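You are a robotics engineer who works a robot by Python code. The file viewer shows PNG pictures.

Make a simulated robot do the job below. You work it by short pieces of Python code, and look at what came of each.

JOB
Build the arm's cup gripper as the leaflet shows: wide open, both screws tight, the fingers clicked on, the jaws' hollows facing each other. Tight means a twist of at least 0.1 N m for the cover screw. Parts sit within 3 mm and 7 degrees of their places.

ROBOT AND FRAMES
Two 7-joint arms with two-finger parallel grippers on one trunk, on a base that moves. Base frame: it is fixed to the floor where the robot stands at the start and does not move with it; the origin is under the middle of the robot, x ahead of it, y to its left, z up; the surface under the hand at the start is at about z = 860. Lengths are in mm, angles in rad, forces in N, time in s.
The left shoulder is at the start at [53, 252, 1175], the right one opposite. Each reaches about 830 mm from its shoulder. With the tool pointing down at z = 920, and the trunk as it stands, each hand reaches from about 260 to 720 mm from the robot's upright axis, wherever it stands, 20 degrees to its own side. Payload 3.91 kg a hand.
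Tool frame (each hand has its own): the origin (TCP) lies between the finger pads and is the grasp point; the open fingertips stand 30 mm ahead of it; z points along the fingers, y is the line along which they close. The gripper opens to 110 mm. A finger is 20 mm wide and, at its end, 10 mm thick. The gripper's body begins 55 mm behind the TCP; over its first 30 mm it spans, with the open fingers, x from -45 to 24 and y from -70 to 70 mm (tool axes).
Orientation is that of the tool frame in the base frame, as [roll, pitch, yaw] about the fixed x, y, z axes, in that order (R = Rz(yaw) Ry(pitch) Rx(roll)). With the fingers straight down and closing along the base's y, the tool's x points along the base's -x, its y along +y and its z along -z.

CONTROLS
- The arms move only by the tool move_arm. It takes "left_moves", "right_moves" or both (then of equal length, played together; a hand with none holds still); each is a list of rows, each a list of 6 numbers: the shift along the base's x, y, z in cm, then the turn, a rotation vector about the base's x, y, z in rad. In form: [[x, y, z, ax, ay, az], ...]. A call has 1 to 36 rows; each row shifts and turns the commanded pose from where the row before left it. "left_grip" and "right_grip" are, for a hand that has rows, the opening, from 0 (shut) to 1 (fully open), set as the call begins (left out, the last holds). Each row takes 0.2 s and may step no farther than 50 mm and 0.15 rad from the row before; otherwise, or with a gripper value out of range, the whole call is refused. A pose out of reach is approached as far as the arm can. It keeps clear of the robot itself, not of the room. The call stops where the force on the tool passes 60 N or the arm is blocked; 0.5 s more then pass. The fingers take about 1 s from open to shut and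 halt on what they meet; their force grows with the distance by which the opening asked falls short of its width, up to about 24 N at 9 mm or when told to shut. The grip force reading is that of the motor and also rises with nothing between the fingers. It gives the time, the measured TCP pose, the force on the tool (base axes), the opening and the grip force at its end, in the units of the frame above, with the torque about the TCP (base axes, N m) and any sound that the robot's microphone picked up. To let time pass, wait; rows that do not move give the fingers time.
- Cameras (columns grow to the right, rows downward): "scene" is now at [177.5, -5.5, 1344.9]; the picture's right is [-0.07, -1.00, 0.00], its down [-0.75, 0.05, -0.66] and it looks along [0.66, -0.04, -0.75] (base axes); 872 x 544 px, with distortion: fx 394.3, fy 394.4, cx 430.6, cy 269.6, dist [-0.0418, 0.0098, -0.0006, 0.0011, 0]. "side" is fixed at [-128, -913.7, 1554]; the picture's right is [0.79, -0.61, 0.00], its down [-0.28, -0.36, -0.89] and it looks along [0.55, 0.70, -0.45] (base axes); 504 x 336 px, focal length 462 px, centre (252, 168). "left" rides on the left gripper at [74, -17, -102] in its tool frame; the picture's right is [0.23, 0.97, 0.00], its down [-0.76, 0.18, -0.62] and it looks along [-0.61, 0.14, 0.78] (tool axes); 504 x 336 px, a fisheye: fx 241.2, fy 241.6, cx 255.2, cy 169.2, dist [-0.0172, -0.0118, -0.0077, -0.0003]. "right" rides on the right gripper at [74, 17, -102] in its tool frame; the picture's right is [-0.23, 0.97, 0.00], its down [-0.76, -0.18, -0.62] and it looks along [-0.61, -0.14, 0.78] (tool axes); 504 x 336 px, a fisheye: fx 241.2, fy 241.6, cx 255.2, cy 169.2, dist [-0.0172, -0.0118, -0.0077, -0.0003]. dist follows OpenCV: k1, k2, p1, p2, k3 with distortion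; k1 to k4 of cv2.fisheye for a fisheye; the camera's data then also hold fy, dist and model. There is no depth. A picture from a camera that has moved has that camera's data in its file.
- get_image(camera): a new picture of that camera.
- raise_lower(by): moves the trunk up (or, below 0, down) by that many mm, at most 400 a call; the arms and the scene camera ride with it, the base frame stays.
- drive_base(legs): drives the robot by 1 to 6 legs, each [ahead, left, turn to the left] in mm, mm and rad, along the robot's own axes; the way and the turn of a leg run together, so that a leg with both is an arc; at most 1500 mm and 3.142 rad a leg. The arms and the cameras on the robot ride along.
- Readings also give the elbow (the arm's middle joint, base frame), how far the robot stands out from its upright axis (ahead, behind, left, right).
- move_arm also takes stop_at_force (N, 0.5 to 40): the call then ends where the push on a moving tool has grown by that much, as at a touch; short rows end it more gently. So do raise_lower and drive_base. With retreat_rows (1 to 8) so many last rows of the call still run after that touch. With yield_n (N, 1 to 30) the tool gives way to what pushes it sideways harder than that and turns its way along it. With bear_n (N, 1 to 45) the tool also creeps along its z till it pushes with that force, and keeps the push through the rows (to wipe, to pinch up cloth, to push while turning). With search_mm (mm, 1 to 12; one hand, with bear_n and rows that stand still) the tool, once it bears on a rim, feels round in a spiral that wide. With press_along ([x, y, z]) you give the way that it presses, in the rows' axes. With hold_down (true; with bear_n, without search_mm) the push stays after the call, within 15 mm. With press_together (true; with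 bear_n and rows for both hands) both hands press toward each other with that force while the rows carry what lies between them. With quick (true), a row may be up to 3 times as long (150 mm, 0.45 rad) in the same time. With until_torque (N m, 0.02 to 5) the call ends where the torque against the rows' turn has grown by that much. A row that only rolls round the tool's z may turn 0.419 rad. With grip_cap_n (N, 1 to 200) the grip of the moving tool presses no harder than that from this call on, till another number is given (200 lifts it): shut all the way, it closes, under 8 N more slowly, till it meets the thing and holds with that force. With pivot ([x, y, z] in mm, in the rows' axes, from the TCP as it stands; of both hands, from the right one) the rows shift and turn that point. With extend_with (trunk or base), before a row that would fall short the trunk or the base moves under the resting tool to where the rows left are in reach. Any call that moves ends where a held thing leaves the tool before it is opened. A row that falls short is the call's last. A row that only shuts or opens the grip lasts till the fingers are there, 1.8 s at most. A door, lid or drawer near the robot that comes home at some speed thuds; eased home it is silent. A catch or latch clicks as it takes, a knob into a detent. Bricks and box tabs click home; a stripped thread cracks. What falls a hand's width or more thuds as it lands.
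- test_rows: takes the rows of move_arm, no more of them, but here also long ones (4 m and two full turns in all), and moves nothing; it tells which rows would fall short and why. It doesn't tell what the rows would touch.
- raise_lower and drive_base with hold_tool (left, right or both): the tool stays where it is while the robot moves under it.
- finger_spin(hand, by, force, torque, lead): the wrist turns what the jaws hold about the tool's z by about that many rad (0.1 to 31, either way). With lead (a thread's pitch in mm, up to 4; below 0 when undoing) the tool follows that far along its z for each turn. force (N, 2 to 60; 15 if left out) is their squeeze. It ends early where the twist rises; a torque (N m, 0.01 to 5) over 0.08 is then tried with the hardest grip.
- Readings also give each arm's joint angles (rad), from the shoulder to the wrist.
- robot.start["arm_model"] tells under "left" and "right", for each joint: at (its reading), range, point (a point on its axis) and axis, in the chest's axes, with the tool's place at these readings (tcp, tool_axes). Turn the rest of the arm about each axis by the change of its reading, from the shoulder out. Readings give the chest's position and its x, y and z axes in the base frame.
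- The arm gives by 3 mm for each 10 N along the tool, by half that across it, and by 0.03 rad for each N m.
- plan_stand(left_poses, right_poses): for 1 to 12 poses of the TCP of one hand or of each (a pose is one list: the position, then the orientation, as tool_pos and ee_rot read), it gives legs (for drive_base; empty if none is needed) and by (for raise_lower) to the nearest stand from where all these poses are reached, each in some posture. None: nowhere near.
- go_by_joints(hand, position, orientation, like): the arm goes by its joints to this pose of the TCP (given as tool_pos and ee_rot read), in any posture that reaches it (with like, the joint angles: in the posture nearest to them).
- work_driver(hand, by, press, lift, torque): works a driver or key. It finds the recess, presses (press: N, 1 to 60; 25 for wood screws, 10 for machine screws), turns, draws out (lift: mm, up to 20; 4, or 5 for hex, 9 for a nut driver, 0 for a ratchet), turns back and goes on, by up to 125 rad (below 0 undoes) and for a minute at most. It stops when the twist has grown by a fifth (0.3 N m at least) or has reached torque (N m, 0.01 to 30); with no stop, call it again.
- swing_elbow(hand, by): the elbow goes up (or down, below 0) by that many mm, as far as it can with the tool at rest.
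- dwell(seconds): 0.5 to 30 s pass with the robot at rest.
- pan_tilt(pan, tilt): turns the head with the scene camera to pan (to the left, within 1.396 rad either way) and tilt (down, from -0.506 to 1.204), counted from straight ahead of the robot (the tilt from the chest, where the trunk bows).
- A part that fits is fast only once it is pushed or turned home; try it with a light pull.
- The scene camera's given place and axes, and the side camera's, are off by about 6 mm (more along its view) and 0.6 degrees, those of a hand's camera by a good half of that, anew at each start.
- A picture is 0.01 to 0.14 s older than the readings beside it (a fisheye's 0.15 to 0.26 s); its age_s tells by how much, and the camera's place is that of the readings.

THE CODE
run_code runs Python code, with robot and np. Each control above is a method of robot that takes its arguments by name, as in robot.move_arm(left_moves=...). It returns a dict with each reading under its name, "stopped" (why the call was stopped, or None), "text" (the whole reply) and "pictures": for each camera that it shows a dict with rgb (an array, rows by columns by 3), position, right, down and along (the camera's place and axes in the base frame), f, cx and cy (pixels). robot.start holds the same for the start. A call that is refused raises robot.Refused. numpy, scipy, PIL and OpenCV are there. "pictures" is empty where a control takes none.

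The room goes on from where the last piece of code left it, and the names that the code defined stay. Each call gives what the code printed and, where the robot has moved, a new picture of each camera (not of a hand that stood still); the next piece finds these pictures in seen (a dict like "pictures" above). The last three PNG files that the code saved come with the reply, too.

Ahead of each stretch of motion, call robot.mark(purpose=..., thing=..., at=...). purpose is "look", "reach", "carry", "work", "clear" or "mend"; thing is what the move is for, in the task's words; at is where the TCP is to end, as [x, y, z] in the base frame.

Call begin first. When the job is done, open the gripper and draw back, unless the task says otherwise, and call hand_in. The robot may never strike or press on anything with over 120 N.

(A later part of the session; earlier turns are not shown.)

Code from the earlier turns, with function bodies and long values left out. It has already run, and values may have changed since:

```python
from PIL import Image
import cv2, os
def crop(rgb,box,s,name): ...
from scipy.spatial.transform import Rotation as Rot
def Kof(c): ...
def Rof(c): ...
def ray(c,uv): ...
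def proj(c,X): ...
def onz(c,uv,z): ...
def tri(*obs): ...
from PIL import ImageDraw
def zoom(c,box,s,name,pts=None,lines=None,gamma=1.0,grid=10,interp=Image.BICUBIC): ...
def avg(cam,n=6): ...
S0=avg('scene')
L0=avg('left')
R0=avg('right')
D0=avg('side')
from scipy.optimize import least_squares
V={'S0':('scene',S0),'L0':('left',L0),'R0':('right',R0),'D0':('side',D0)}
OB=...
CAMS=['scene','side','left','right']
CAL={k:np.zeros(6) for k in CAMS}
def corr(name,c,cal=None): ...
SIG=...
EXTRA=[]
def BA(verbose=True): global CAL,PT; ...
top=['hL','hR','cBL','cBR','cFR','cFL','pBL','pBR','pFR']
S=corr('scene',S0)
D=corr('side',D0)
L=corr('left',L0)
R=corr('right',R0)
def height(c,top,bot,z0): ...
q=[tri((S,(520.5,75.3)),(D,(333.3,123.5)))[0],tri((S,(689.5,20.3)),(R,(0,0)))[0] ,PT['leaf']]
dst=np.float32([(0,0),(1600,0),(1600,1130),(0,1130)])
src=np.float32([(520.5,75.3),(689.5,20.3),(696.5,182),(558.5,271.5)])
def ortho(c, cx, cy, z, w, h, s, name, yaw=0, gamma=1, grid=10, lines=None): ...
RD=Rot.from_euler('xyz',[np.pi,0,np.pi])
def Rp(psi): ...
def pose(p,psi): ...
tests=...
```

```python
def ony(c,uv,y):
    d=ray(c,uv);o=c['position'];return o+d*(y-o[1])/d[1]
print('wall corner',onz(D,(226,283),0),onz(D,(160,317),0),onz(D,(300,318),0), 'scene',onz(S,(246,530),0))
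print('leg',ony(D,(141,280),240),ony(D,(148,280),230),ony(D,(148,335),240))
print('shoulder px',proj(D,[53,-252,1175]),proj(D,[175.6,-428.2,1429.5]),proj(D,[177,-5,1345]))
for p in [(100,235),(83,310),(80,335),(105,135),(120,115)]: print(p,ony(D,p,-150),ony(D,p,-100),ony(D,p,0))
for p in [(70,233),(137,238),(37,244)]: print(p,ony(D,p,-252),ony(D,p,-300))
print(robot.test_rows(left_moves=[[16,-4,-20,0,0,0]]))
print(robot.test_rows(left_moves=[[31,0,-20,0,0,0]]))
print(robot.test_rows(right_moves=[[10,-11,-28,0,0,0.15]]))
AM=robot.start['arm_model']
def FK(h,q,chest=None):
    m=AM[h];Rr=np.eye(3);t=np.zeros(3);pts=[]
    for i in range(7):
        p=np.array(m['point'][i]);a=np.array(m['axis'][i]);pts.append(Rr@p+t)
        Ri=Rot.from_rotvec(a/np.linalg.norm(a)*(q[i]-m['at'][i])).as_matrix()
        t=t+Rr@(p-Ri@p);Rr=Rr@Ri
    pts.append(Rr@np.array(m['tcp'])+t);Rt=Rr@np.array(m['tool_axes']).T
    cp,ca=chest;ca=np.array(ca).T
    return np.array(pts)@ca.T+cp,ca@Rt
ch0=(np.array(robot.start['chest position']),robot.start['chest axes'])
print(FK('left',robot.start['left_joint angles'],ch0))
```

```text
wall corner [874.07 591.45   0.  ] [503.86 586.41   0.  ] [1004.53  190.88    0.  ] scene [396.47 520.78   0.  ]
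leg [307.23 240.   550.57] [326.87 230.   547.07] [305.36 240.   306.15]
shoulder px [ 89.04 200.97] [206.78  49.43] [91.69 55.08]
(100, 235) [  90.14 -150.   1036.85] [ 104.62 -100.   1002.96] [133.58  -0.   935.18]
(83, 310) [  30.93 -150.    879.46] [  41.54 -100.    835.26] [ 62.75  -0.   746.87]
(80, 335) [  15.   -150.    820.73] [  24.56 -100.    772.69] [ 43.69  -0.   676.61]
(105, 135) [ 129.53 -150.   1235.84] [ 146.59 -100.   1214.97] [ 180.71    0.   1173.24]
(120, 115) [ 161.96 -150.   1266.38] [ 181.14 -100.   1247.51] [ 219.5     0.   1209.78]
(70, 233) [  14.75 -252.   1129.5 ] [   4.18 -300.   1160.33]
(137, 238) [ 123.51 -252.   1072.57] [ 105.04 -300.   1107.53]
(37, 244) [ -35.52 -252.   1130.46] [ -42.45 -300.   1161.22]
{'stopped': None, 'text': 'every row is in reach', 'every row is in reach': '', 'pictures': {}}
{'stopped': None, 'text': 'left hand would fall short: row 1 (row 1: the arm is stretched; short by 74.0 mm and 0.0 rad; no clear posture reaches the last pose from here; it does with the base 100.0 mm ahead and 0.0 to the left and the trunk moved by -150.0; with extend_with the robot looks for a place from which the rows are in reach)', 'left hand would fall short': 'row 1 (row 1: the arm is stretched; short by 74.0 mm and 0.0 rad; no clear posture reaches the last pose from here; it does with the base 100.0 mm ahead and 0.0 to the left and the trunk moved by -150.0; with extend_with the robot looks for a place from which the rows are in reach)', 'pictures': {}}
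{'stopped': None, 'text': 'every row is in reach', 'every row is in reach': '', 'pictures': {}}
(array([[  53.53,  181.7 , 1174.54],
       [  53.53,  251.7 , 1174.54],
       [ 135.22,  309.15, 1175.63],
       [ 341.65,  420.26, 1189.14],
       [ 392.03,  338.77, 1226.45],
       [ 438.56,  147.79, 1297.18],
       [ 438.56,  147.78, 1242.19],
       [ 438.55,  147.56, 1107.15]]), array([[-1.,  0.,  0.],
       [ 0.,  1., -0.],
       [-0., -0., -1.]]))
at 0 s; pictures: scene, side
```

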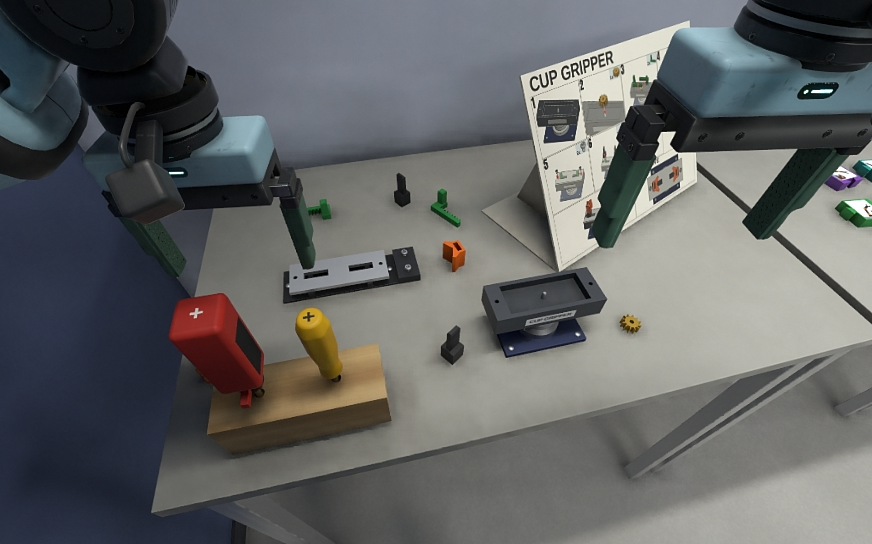

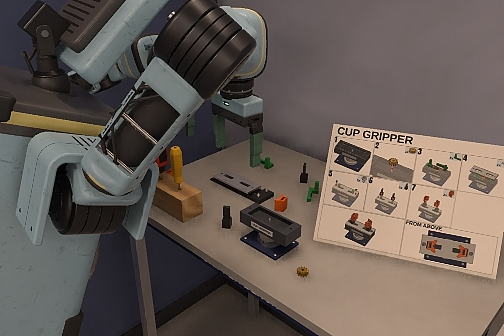

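```python
def chest_at(x,y,hd):
    Z=Rot.from_euler('z',hd,degrees=True).as_matrix()
    return (Z@ch0[0]+[x,y,0],(Z@np.array(ch0[1]).T).T)
def IK(h,p,Rt,chest,q0,ez=None):
    lo,hi=np.array(AM[h]['range']).T
    def f(q):
        P_,R_=FK(h,q,chest)
        r=[P_[-1]-p,200*Rot.from_matrix(R_@Rt.as_matrix().T).as_rotvec(),.3*(q-q0)]
        if ez is not None: r.append([.02*(P_[3,2]-ez)])
        return np.concatenate(r)
    s=least_squares(f,np.clip(q0,lo+.06,hi-.06),bounds=(lo+.05,hi-.05),max_nfev=60)
    return s.x,np.linalg.norm(s.fun[:6]),FK(h,s.x,chest)[0]
ql=np.array([1.2,1.4,-1.0,1.8,1.2,-1.5,1.5]);qr=np.array(robot.start['right_joint angles'])
for st in [(170,-260,0),(170,-260,8.4)]:
    print(st)
    for k,p in tests.items():
        h='right' if k=='gear' else 'left'
        q,e,Pp=IK(h,np.array(p[:3]),Rot.from_euler('xyz',p[3:]),chest_at(*st),ql if h=='left' else qr,1330)
        print(k,q,round(e,1),Pp[3].round())
```

```text
(170, -260, 0)
rackA [ 2.3   0.25 -2.52  1.25  2.27 -0.95 -0.26] 0.0 [ 540.   58. 1257.]
rackB [ 2.31  0.69 -2.52  1.24  2.13 -1.02  0.35] 0.0 [ 485.  190. 1240.]
fingF [ 2.29  0.37 -2.52  1.17  2.27 -1.01 -0.43] 0.0 [ 531.   96. 1252.]
hl [ 2.55  0.47 -2.23  2.39  1.69 -0.96  1.85] 0.0 [ 491.  122. 1327.]
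hr [ 2.49  0.19 -2.12  2.17  1.82 -0.95  1.9 ] 0.0 [ 519.   28. 1327.]
cover [ 2.5   1.06 -2.52  1.98  1.63 -1.04 -0.65] 0.0 [ 389.  274. 1243.]
coverP [ 2.51  0.32 -2.17  2.29  1.74 -0.94  0.33] 0.0 [ 510.   73. 1327.]
drv [ 1.16  2.26 -0.77  2.46  2.03 -1.29  0.47] 15.9 [ 104.  261. 1332.]
drvUp [ 1.27  2.29 -0.54  2.42  2.2  -1.52  0.49] 0.0 [  81.  252. 1329.]
scr [ 2.71  0.81 -2.27  1.92  2.   -1.31  0.88] 0.0 [ 419.  217. 1326.]
scrR [ 2.46  0.3  -1.55  1.99  2.06 -1.53  1.34] 0.0 [ 512.   62. 1328.]
jaw2 [ 0.38  2.11 -0.74  2.16  1.72 -0.68  0.32] 0.0 [ 249.  288. 1326.]
gear [-1.1   2.52  1.18  2.37 -1.8   1.11 -1.52] 54.2 [ 510. -685. 1183.]
jaw1 [ 2.47  0.41 -2.52  1.93  1.87 -0.78 -0.06] 0.0 [ 508.  110. 1303.]
fingN [ 2.54  0.62 -2.52  2.46  1.51 -0.86  2.4 ] 21.5 [ 474.  170. 1305.]
(170, -260, 8.4)
rackA [ 2.22  0.01 -2.52  0.99  2.41 -1.02 -0.41] 0.1 [ 513.   32. 1234.]
rackB [ 2.22  0.41 -2.52  1.    2.3  -1.05  0.22] 0.1 [ 474.  158. 1227.]
fingF [ 2.2   0.11 -2.52  0.89  2.41 -1.09 -0.58] 0.1 [ 509.   65. 1226.]
hl [ 2.51  0.32 -2.17  2.26  1.76 -0.95  1.72] 0.0 [ 457.  120. 1327.]
hr [ 2.49  0.04 -2.08  2.04  1.89 -0.94  1.76] 0.0 [ 482.   28. 1327.]
cover [ 2.45  0.75 -2.52  1.84  1.8  -0.92 -0.73] 0.0 [ 390.  244. 1270.]
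coverP [ 2.49  0.18 -2.13  2.16  1.81 -0.94  0.19] 0.0 [ 474.   73. 1326.]
drv [ 0.84  2.1  -0.39  2.46  1.96 -1.28  0.62] 0.0 [ 101.  281. 1328.]
drvUp [ 0.92  2.09 -0.18  2.35  2.16 -1.52  0.58] 0.0 [  89.  277. 1329.]
scr [ 2.58  0.61 -2.14  1.76  2.03 -1.31  0.8 ] 0.0 [ 404.  200. 1326.]
scrR [ 2.44  0.15 -1.54  1.87  2.05 -1.53  1.22] 0.0 [ 476.   61. 1328.]
jaw2 [-0.05  2.17 -0.26  2.08  1.81 -0.67  0.31] 0.0 [ 249.  288. 1326.]
gear [-1.1   2.52  1.15  2.41 -1.83  1.2  -1.33] 23.4 [ 568. -631. 1182.]
jaw1 [ 2.46  0.18 -2.52  1.77  2.08 -0.73 -0.25] 0.0 [ 480.   81. 1309.]
fingN [ 2.56  0.44 -2.48  2.44  1.48 -0.78  2.43] 0.0 [ 435.  160. 1326.]
at 0 s; pictures: none, as the robot has not moved
```

```python
ST=dict(robot.start)
def upd(r):
    ST.update({k:v for k,v in r.items() if k!='pictures'}); return r
robot.mark(purpose='reach',thing='gripper parts on the table',at=[596,-77,1106])
r=upd(robot.swing_elbow(hand='left',by=170)); print(r['text'])
if r['stopped'] is None:
    r=upd(robot.drive_base(legs=[[162.5,-299.7,0.1466]])); print(r['text'])
```

```text
time_s: 2.0
left_tool_pos: [438.5, 148.1, 1106.4]
left_ee_rot: [-3.14, 0.001, -3.139]
left_contact_force: [0.0, -0.8, 0.2]
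left_torque: [0.03, 0.04, 0.01]
left_width: 109.8
left_finger_force: 0.0
left_joint angles: [2.674, 0.574, -2.063, 1.918, 2.103, -1.335, 1.131]
left_elbow: [287.7, 411.6, 1351.2]
right_tool_pos: [379.9, -206.4, 1174.8]
right_ee_rot: [3.141, 0.0, -3.141]
right_contact_force: [-0.4, -0.1, -0.4]
right_torque: [-0.03, 0.03, -0.03]
right_width: 109.9
right_finger_force: 0.0
right_joint angles: [0.038, 2.527, 0.716, 2.065, -0.728, 1.281, -2.251]
right_elbow: [173.7, -428.1, 1432.9]
trunk travel left (down, up): [-435.0, 80.0]
robot x, y, heading: [-0.3, 0.5, -0.003]
stands out: [488.0, 280.0, 485.0, 505.0]
chest position: [35.4, -0.1, 1182.1]
chest axes: [[0.9213, 0.0, -0.3889], [0.0, 1.0, -0.0002], [0.3889, 0.0002, 0.9213]]
head pan, tilt: [-0.066, 0.843]
time_s: 5.0
left_tool_pos: [600.9, -80.6, 1106.6]
left_ee_rot: [-3.14, -0.001, -3.0]
left_contact_force: [0.5, 0.1, 0.6]
left_torque: [0.01, 0.01, -0.02]
left_width: 109.8
left_finger_force: 0.0
left_joint angles: [2.672, 0.574, -2.061, 1.918, 2.103, -1.337, 1.133]
left_elbow: [410.8, 162.5, 1355.3]
right_tool_pos: [591.4, -439.7, 1175.7]
right_ee_rot: [3.14, 0.0, -2.998]
right_contact_force: [1.1, -0.2, -0.3]
right_torque: [0.0, 0.02, 0.0]
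right_width: 109.9
right_finger_force: 0.0
right_joint angles: [0.038, 2.527, 0.716, 2.063, -0.728, 1.281, -2.251]
right_elbow: [417.9, -687.8, 1430.5]
trunk travel left (down, up): [-434.0, 80.0]
robot x, y, heading: [182.8, -285.8, 0.147]
stands out: [489.0, 280.0, 483.0, 507.0]
chest position: [221.7, -283.3, 1181.9]
chest axes: [[0.9116, 0.1314, -0.3895], [-0.142, 0.9899, 0.0015], [0.3857, 0.054, 0.921]]
head pan, tilt: [-0.068, 0.843]
at 5 s; pictures: scene, right, left, side
```

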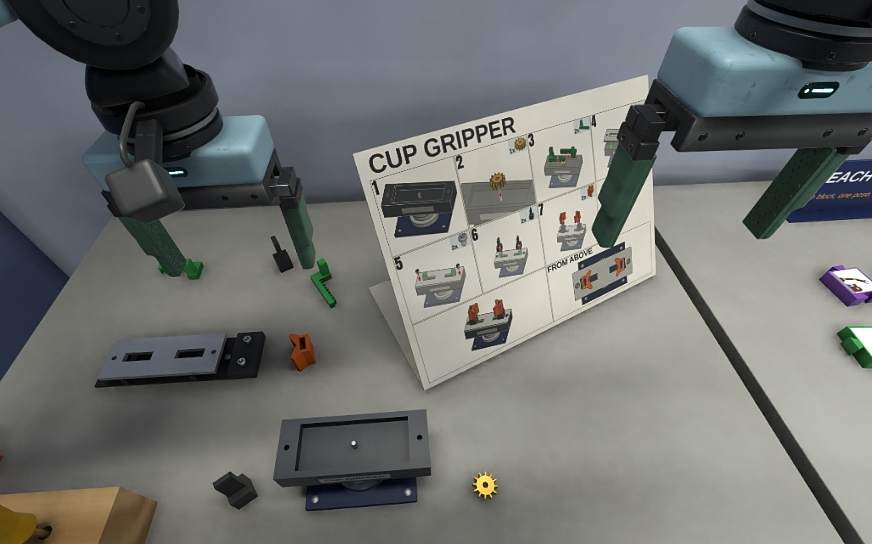

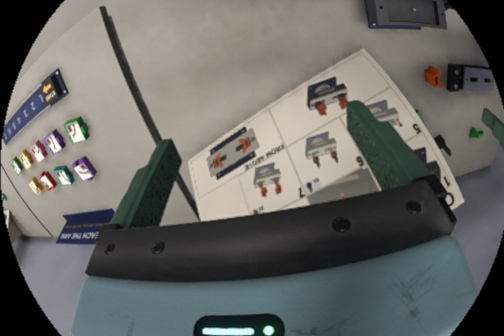

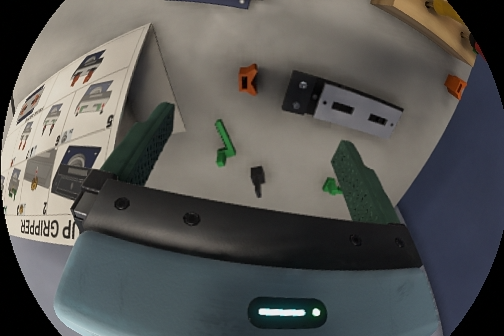

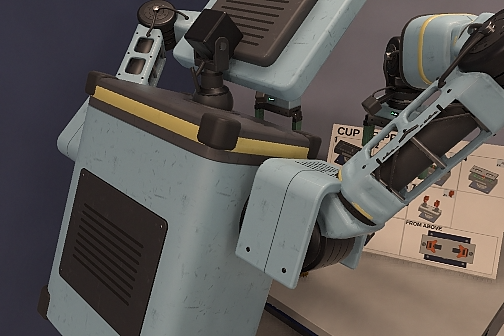

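```python
S1=avg('scene');L1=avg('left');R1=avg('right')
for c in (S1,L1,R1): print(c['position'],c['right'],c['along'])
src=np.float32([(353.5,152.5),(648,74),(655.5,276),(424.5,390)])
Image.fromarray(np.clip(cv2.warpPerspective(S1['rgb'],cv2.getPerspectiveTransform(src,dst),(1600,1130),flags=cv2.INTER_CUBIC),0,255).astype(np.uint8)).save('a.png')
zoom(S1,(265,380,505,520),6.5,'b.png',grid=10,gamma=.7,pts=proj(corr('scene',S1),list(PT.values())))
zoom(L1,(200,50,420,210),7,'c.png',grid=10,gamma=.7,pts=proj(corr('left',L1),list(PT.values())))
```

```text
[ 363.5 -269.1 1344.4] [ 0.07 -1.   -0.  ] [ 0.66  0.05 -0.75]
[ 529.4 -106.9 1208.6] [-0.36  0.93  0.  ] [ 0.58  0.23 -0.78]
[ 516.2 -431.2 1276.9] [0.09 1.   0.  ] [ 0.62 -0.05 -0.78]
at 5 s; pictures: a.png, b.png, c.png
```

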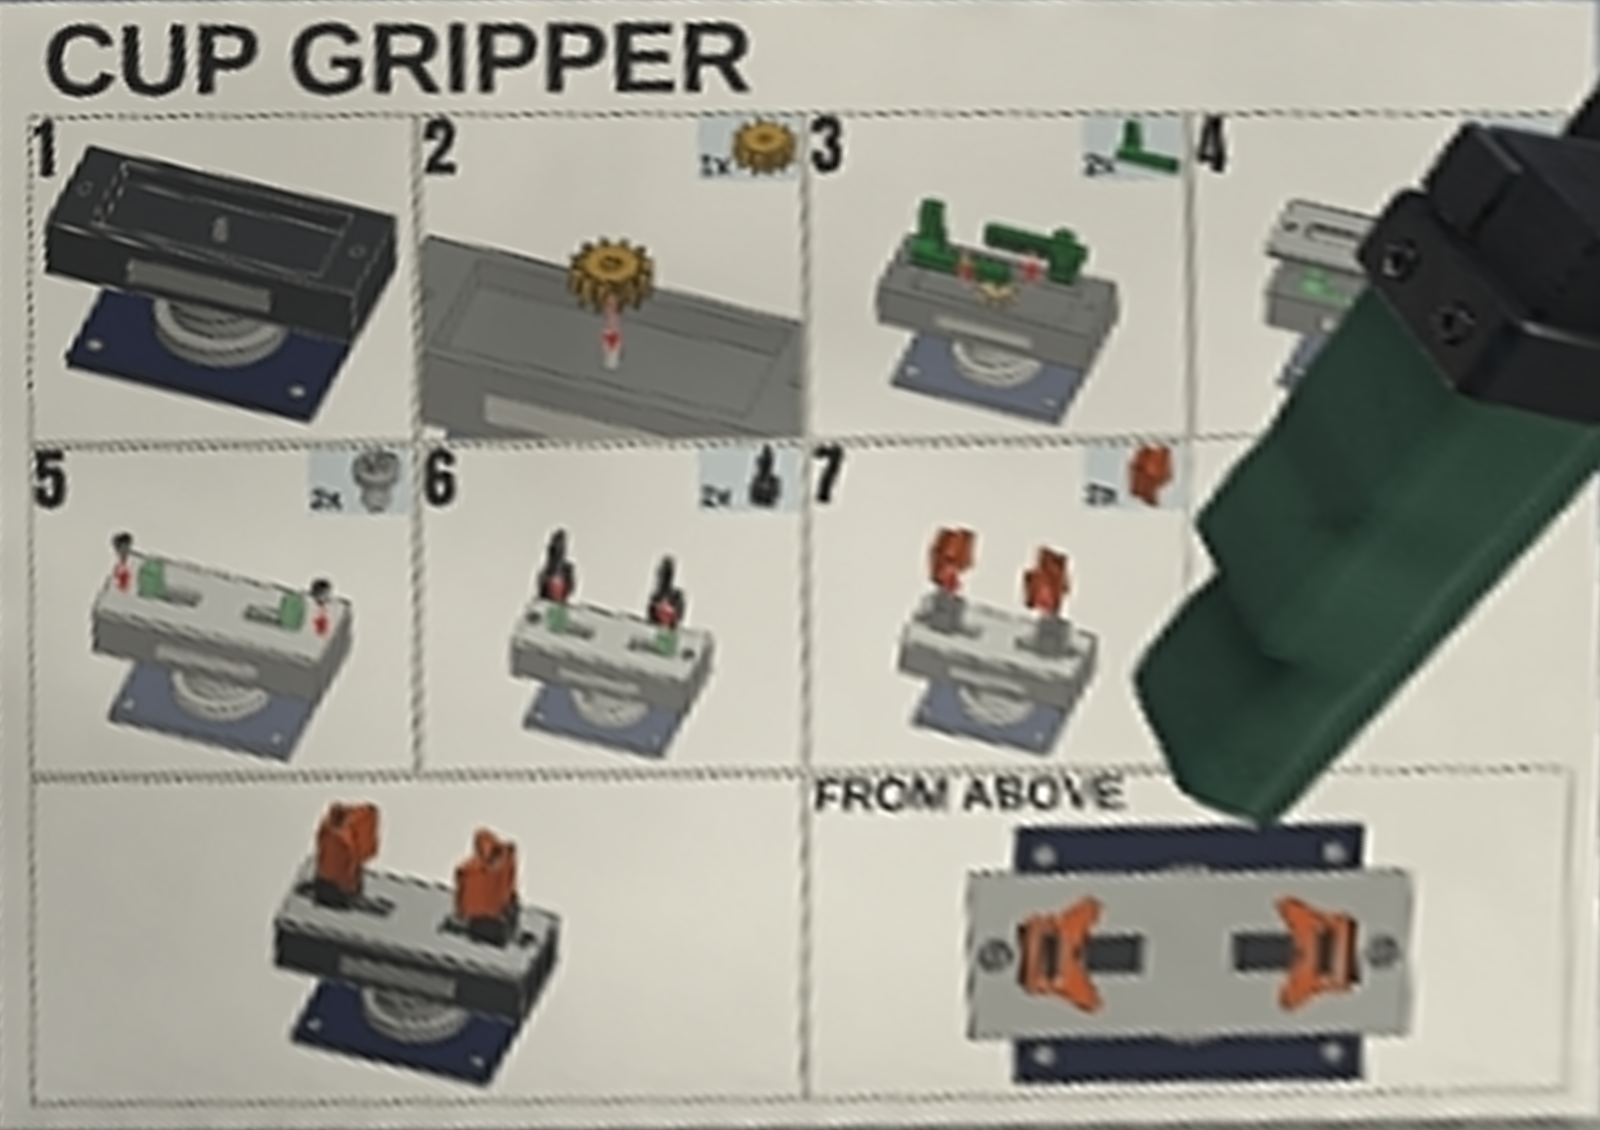

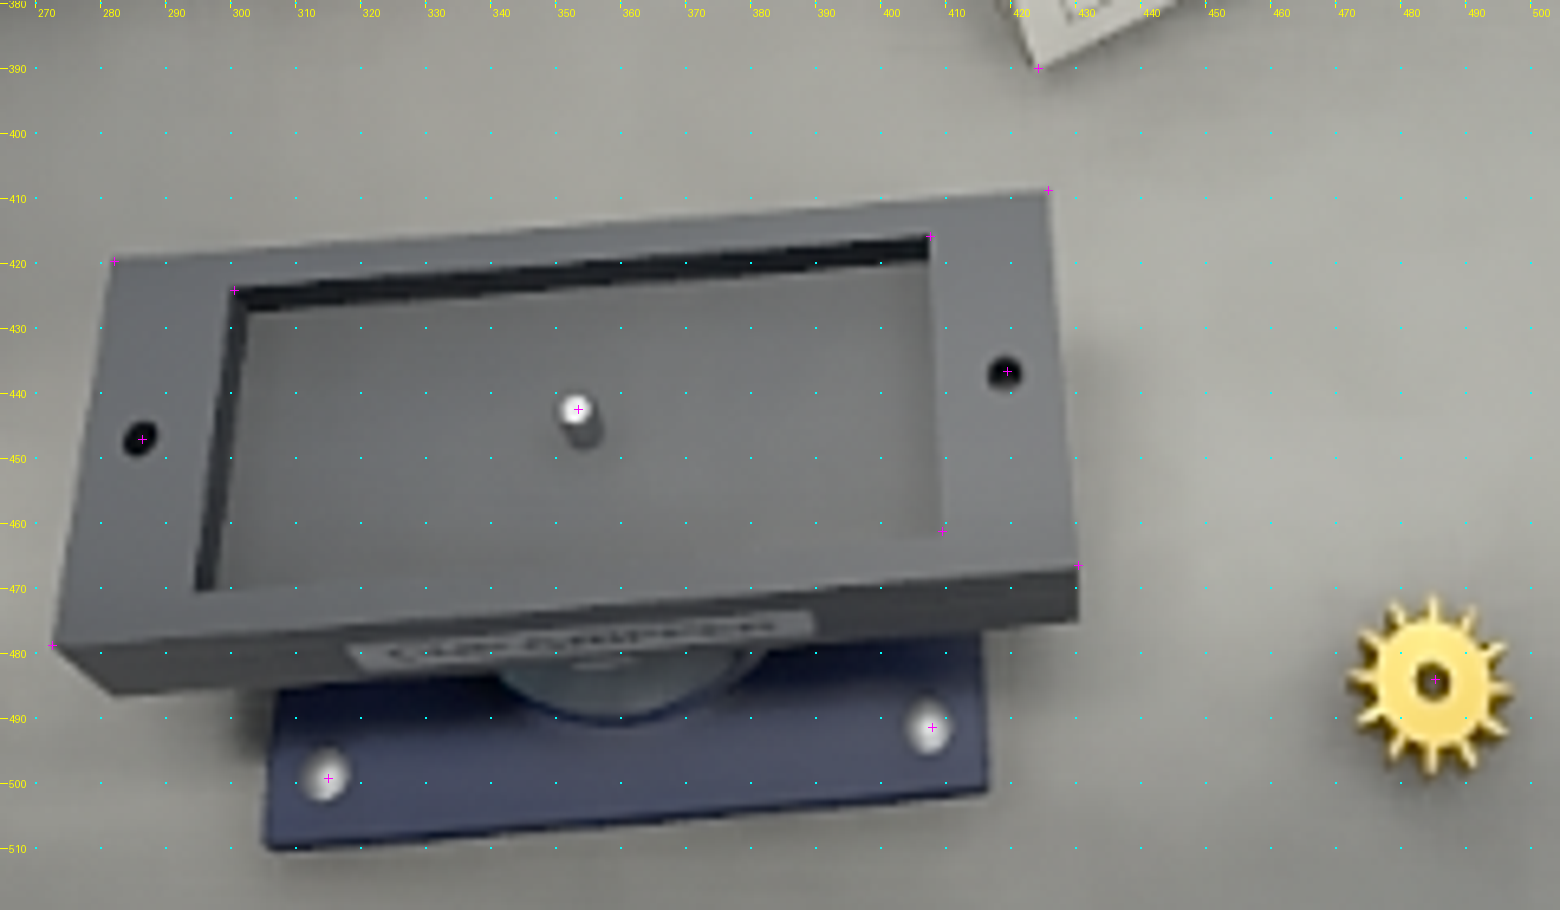

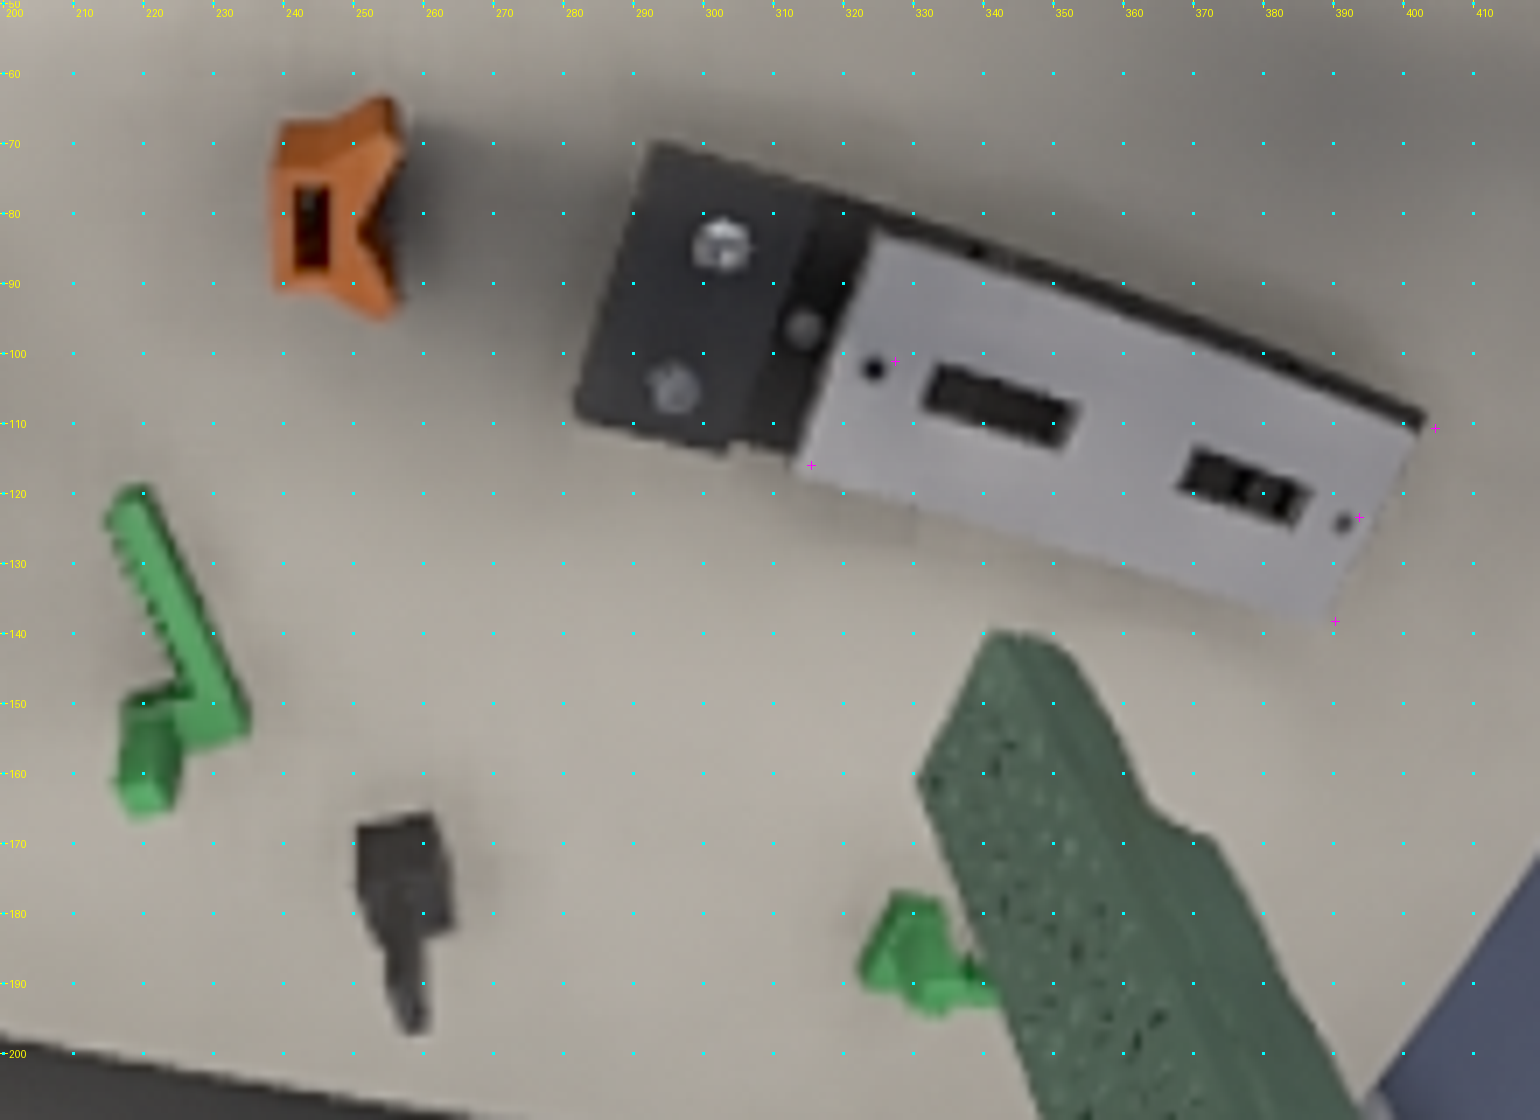

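```python
zoom(S1,(90,320,330,400),6.5,'a.png',grid=10,gamma=.7,pts=proj(corr('scene',S1),list(PT.values())))
zoom(S1,(260,228,380,315),12,'b.png',grid=10,gamma=.7,pts=proj(corr('scene',S1),list(PT.values())))
zoom(R1,(350,0,504,145),8,'c.png',grid=10,gamma=.7,pts=proj(corr('right',R1),list(PT.values())))
```

```text
at 5 s; pictures: a.png, b.png, c.png
```

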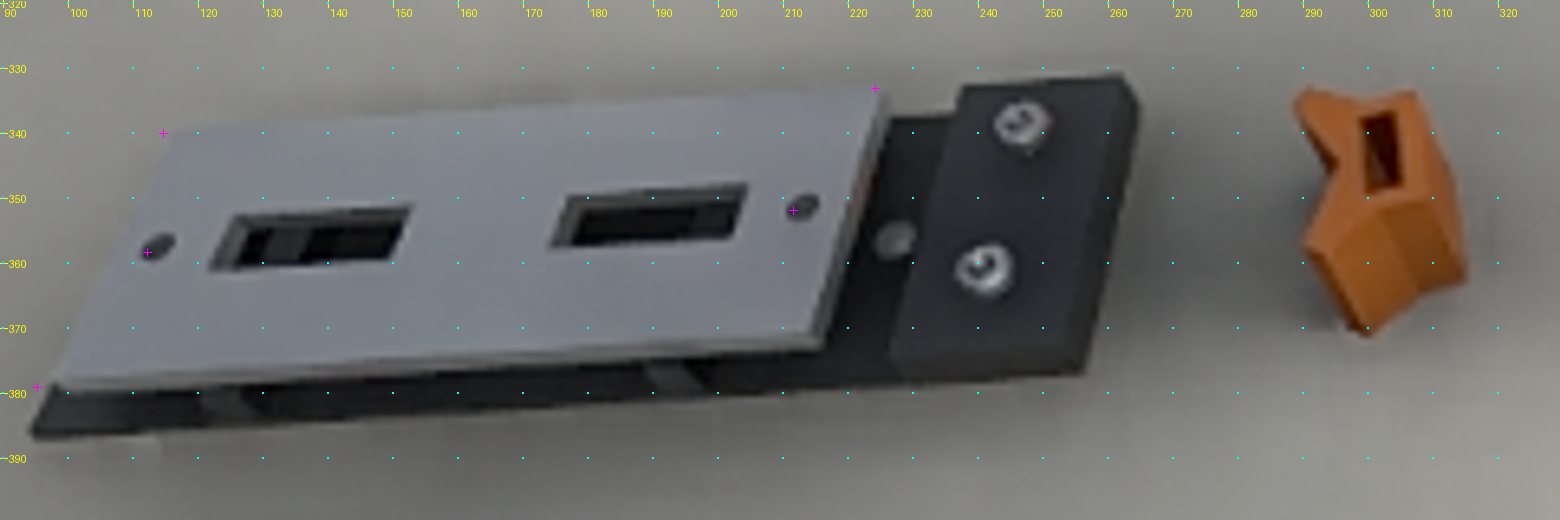

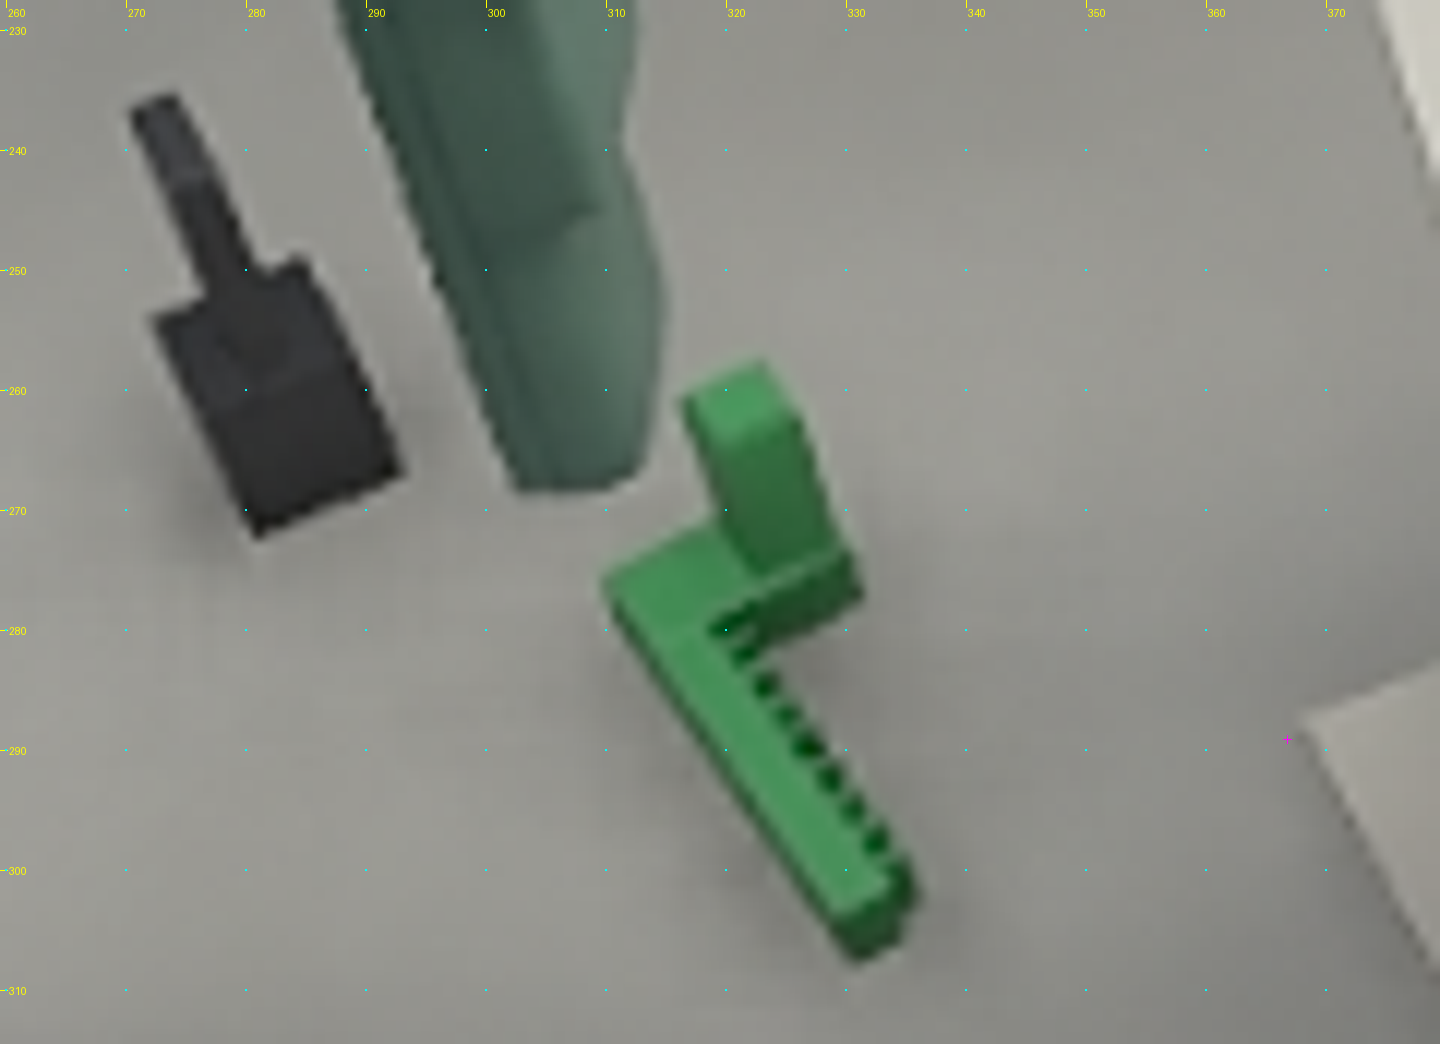

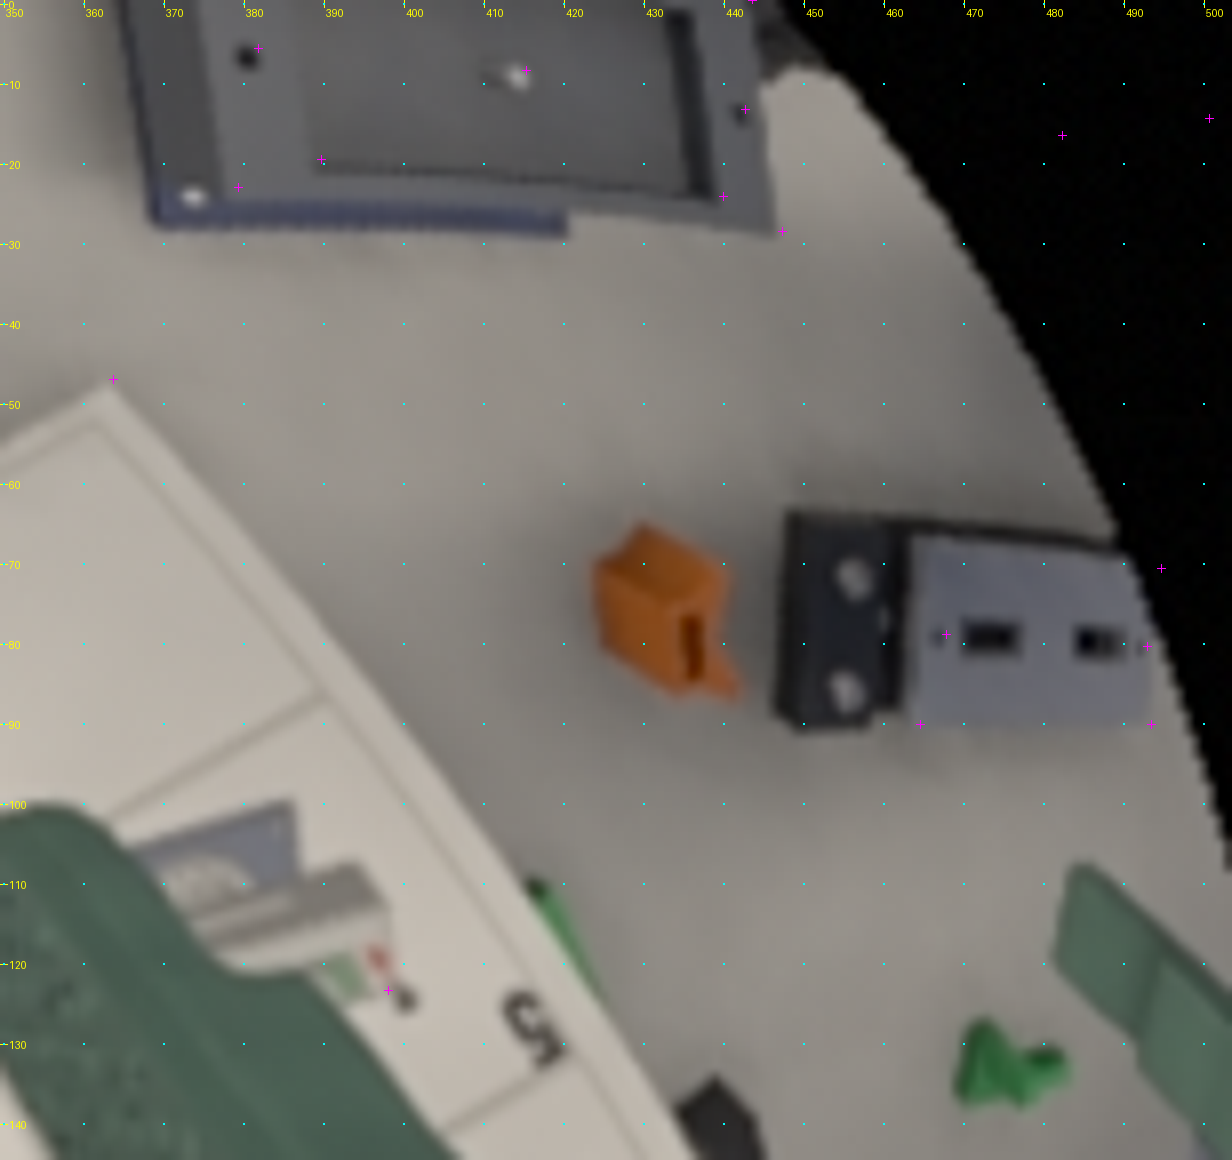

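```python
V.update(S1=('scene',S1),L1=('left',L1),R1=('right',R1))
OB['S1']=dict(hL=(286.1,447),hR=(419.1,436.9),pin=(353,442.4),cBL=(281.7,419.5),cBR=(425.8,408.6),cFR=(430.4,466.7),cFL=(272.5,479),pBL=(300.3,424),pBR=(407.5,415.7),pFR=(409.5,461.3),pFL=(294.3,470.6),
  gear=(485,484.4),leaf=(424.2,390),vL=(113.8,357.5),vR=(213,351.3),vBL=(116.3,339.6),vBR=(225,332.8),vFL=(97,378.3),vFR=(214,371),s1=(246.5,338),s2=(240.6,360.4),jaw1=(302,342.8),postA=(321.3,261),fingF=(273.9,239))
OB['L1']=dict(vL=(391.4,124.3),vR=(324.4,102.2),vBR=(312.4,117),vFR=(324,82.6),vFL=(402.6,111.4),s1=(295.6,105.3),s2=(302.7,84.7),jaw1=(244,82.2),postA=(219.8,163.4),fingF=(258,194))
OB['R1']=dict(hR=(380.4,6.7),pin=(414.2,9),hL=(442,13.7),cBL=(446.6,29),pBL=(439,24.5),leaf=(363,47.3),vR=(466.7,79.2),s1=(455.6,86),s2=(456.4,71.7),jaw1=(436,80.5),postB=(477.5,136))
OB['S0'].update(jaw1=(456.9,246),postA=(441.7,190.6),postB=(322.7,201.2),fingF=(400.4,175),fingN=(453.2,329.8))
OB['D0'].update(jaw1=(282.8,197.8),postA=(316.6,181.2),postB=(266.9,157.5),fingF=(304.6,162.8),fingN=(226.2,206))
OB['R0'].update(jaw1=(342,162.6),fingN=(357.7,84));OB['L0'].update(jaw1=(107.8,148.3),fingN=(107.5,60.5))
OB['L1']['postB']=(332.7,192.2)
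OB['S0'].pop('lf2')
VO={}
def corrv(v,cal=None,vo=None):
    c=corr(*V[v],cal); e=(vo or VO).get(v,np.zeros(6))
    c['position']=c['position']+e[:3]; c['right'],c['down'],c['along']=Rof(c)@Rot.from_rotvec(e[3:]).as_matrix().T
    return c
VS=np.array([.35,.35,.35,.001,.001,.001])
def BA(verbose=True,show=None):
    global CAL,PT,VO
    names=sorted({n for v in OB for n in OB[v] if sum(n in OB[w] for w in OB)>1}); vs=list(OB); k0=24+6*len(vs)
    X0=[tri(*[(corrv(v),OB[v][n]) for v in OB if n in OB[v]])[0] for n in names]
    def unpack(x):
        return {k:x[6*i:6*i+6]*SIG[k] for i,k in enumerate(CAMS)},dict(zip(vs,x[24:k0].reshape(-1,6)*VS)),dict(zip(names,x[k0:].reshape(-1,3)))
    def res(x,out=None):
        cal,vo,pt=unpack(x); r=[x[:k0]]
        for v in OB:
            ns=[n for n in OB[v] if n in pt]
            if not ns: continue
            e=proj(corrv(v,cal,vo),[pt[n] for n in ns])-np.array([OB[v][n] for n in ns])
            if out is not None: out[v]=dict(zip(ns,e))
            r.append(e.ravel()/0.3)
        for f in EXTRA: r.append(np.atleast_1d(f(pt,cal)))
        return np.concatenate(r)
    s=least_squares(res,np.r_[np.concatenate([CAL[k]/SIG[k] for k in CAMS]),np.concatenate([VO.get(v,np.zeros(6))/VS for v in vs]),np.ravel(X0)],loss='soft_l1',f_scale=2,max_nfev=25)
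    CAL,VO,PT=unpack(s.x); o={}; res(s.x,o)
    sd=np.sqrt(np.diag(np.linalg.inv(s.jac.T@s.jac)))
    if verbose:
        for i,k in enumerate(CAMS): print(k,CAL[k][:3],np.degrees(CAL[k][3:]),'sd',sd[6*i:6*i+3]*SIG[k][:3])
        for i,n in enumerate(names):
            if show is None or n in show: print(n,PT[n],sd[k0+3*i:k0+3+3*i])
        for v in o: print(v,'rms',np.sqrt(np.mean(np.square(list(o[v].values())))).round(2),(VO[v]/VS).round(1),{n:e.round(1).tolist() for n,e in o[v].items() if abs(e).max()>.8})
BA()
```

```text
scene [-0.4  -3.41  4.78] [-0.27  0.35  0.48] sd [1.6  1.56 2.28]
side [-1.83 -2.87 -4.28] [-0.18  0.03 -0.02] sd [2.71 2.8  3.41]
left [ 1.57 -0.23 -2.23] [-0.08  0.23 -0.19] sd [1.49 1.51 2.15]
right [-1.22 -0.63  4.12] [ 0.01  0.09 -0.04] sd [1.62 1.5  2.23]
bFL [ 452.02 -136.43  863.73] [1.91 1.6  2.12]
bFR [ 466.81 -236.05  863.43] [1.94 1.66 2.12]
cBL [ 511.9  -101.08  930.35] [1.81 1.52 2.01]
cBR [ 534.3  -251.84  930.28] [1.84 1.6  2.01]
cFL [ 454.63 -109.41  930.2 ] [1.83 1.54 2.  ]
cFR [ 476.68 -260.41  930.26] [1.85 1.62 2.01]
fingF [790.38   3.84 918.72] [2.09 1.56 2.51]
fingN [452.2  -54.5  918.91] [1.85 1.53 2.09]
gear [ 478.58 -320.22  867.24] [1.94 1.69 2.11]
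hL [ 484.82 -114.    930.29] [1.82 1.53 2.  ]
hR [ 504.6  -247.36  930.23] [1.84 1.59 2.01]
jaw1 [626.53 -81.51 893.01] [1.83 1.51 2.2 ]
leaf [ 586.93 -245.09  859.81] [1.89 1.62 2.18]
pBL [ 508.76 -122.07  930.33] [1.82 1.53 2.01]
pBR [ 525.41 -233.15  930.27] [1.84 1.59 2.01]
pFL [ 463.52 -128.53  930.56] [1.85 1.55 2.1 ]
pFR [ 480.28 -239.62  930.28] [1.85 1.6  2.01]
pin [ 494.68 -180.69  929.14] [1.83 1.56 2.04]
postA [771.71 -71.01 892.95] [2.04 1.54 2.46]
postB [759.47 146.78 892.19] [2.05 1.63 2.55]
red [ 379.74  172.15 1083.79] [1.76 1.54 2.19]
s1 [636.98   4.32 877.33] [1.86 1.52 2.31]
s2 [602.88  -0.48 877.09] [1.86 1.52 2.27]
vBL [621.47 189.34 876.94] [1.89 1.53 2.23]
vBR [643.77  37.96 877.02] [1.85 1.49 2.23]
vFL [563.38 180.88 876.99] [1.85 1.51 2.23]
vFR [585.99  29.36 876.43] [1.89 1.56 2.35]
vL [594.15 176.1  876.98] [1.85 1.51 2.22]
vR [613.75  43.06 877.  ] [1.83 1.48 2.22]
wBR [435.54  40.31 927.23] [1.83 1.51 2.13]
wFL [338.83 219.04 926.7 ] [1.88 1.65 2.42]
wFR [366.01  30.14 927.56] [1.9  1.55 2.2 ]
wFRb [366.62  30.96 857.52] [1.96 1.59 2.3 ]
yel [ 390.8    88.85 1053.86] [1.75 1.47 2.04]
S0 rms 0.17 [-0.8  1.2  0.2  0.5  0.6 -0.4] {}
R0 rms 0.25 [ 0.6 -0.2 -0.7 -0.7  0.1  0.1] {'fingN': [0.2, 0.9]}
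L0 rms 0.27 [ 0.4 -0.9  0.1 -0.5 -0.4 -0. ] {'leaf': [-0.8, 0.1], 'jaw1': [0.6, 0.9]}
D0 rms 0.21 [-0.   0.   0.1 -0.1  0.  -0. ] {}
S1 rms 0.14 [ 1.1 -1.  -0.2 -0.4 -0.6  0.2] {}
L1 rms 0.35 [-0.6  0.9  0.   0.5  0.4  0.3] {'vFR': [1.3, 0.3]}
R1 rms 0.23 [-0.6  0.   0.5  0.8  0.  -0. ] {}
at 5 s; pictures: none, as the robot has not moved
```

```python
EXTRA.append(lambda pt,cal:(pt['wFRb'][2]-860)/1.2)
BA(show=['pin','gear','hL','hR','postA','postB','wFRb','vL','vR'])
S=corrv('S1')
zt=PT['wFRb'][2]
print(height(S,(330.2,273.2),(331.6,277.2),zt),height(S,(329,304),(330.6,308),zt))
print(tri((S,(329,304)),(corrv('S0'),(457.3,222.6))),tri((S,(330.6,308)),(corrv('S0'),(457.2,227.4))),tri((S,(309.4,275.5)),(corrv('S0'),(430.4,205.4)),(corrv('L1'),(235.4,155))))
pa=PT['postA'];ya=np.radians(41)
ims=[ortho(corrv(v),pa[0]-25*np.cos(ya),pa[1]-25*np.sin(ya),zt+9,60,90,9,None,yaw=ya,grid=5,gamma=.7) for v in ('S1','S0','L1')]
def hcat(ims,name):
    W=sum(i.width for i in ims);H=max(i.height for i in ims);o=Image.new('RGB',(W,H));x=0
    for i in ims:o.paste(i,(x,0));x+=i.width
    o.save(name)
hcat(ims,'a.png')
HY=np.arctan2(PT['hR'][0]-PT['hL'][0],PT['hL'][1]-PT['hR'][1]);print(np.degrees(HY))
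g=PT['gear'];ortho(S,g[0],g[1],g[2],44,44,20,'b.png',yaw=HY,grid=5)
g=(PT['hL']+PT['hR'])/2;ortho(S,g[0],g[1],g[2],164,70,9.5,'c.png',yaw=HY,grid=5,gamma=.7)
```

```text
scene [-0.45 -4.01  3.64] [-0.25  0.34  0.49] sd [1.6  1.44 1.94]
side [-1.99 -3.56 -4.66] [-0.15  0.03 -0.  ] sd [2.71 2.75 3.4 ]
left [ 1.65  0.36 -3.49] [-0.1   0.24 -0.18] sd [1.49 1.38 1.71]
right [-1.21 -0.09  2.88] [-0.    0.1  -0.03] sd [1.63 1.39 1.79]
gear [ 478.29 -320.03  868.68] [1.91 1.69 1.48]
hL [ 484.55 -113.89  931.74] [1.79 1.53 1.32]
hR [ 504.3  -247.22  931.68] [1.81 1.59 1.33]
pin [ 494.4  -180.56  930.59] [1.8  1.56 1.37]
postA [771.31 -70.94 894.54] [1.99 1.54 1.83]
postB [759.09 146.76 893.83] [2.01 1.63 1.89]
vL [593.86 176.11 878.57] [1.83 1.51 1.5 ]
vR [613.43  43.1  878.57] [1.8  1.49 1.5 ]
wFRb [366.26  30.96 859.46] [1.92 1.59 1.1 ]
S0 rms 0.17 [-0.8  1.2  0.2  0.4  0.6 -0.4] {}
R0 rms 0.25 [ 0.6 -0.2 -0.6 -0.8  0.1  0.1] {'fingN': [0.2, 0.9]}
L0 rms 0.27 [ 0.4 -1.   0.1 -0.5 -0.5 -0.1] {'leaf': [-0.8, 0.1], 'jaw1': [0.6, 0.9]}
D0 rms 0.21 [-0.   0.   0.1 -0.   0.  -0. ] {}
S1 rms 0.14 [ 1.  -1.  -0.2 -0.3 -0.6  0.2] {}
L1 rms 0.35 [-0.7  1.   0.   0.6  0.5  0.4] {'vFR': [1.3, 0.3]}
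R1 rms 0.23 [-0.6  0.1  0.5  0.9  0.  -0. ] {}
(array([769.2 , -80.97, 859.46]), array([769.06, -80.67, 869.49])) (array([708.68, -93.52, 859.46]), array([708.5 , -93.17, 869.85]))
(array([708.29, -93.29, 870.03]), [[0.0, 0.0], [-0.0, -0.0]]) (array([708.82, -93.51, 858.44]), [[0.1, 0.3], [-0.1, -0.3]]) (array([762.46, -48.44, 868.84]), [[0.1, 0.1], [-0.4, -0.3], [-0.2, -0.3]])
8.42746735871846
at 5 s; pictures: a.png, b.png, c.png
```

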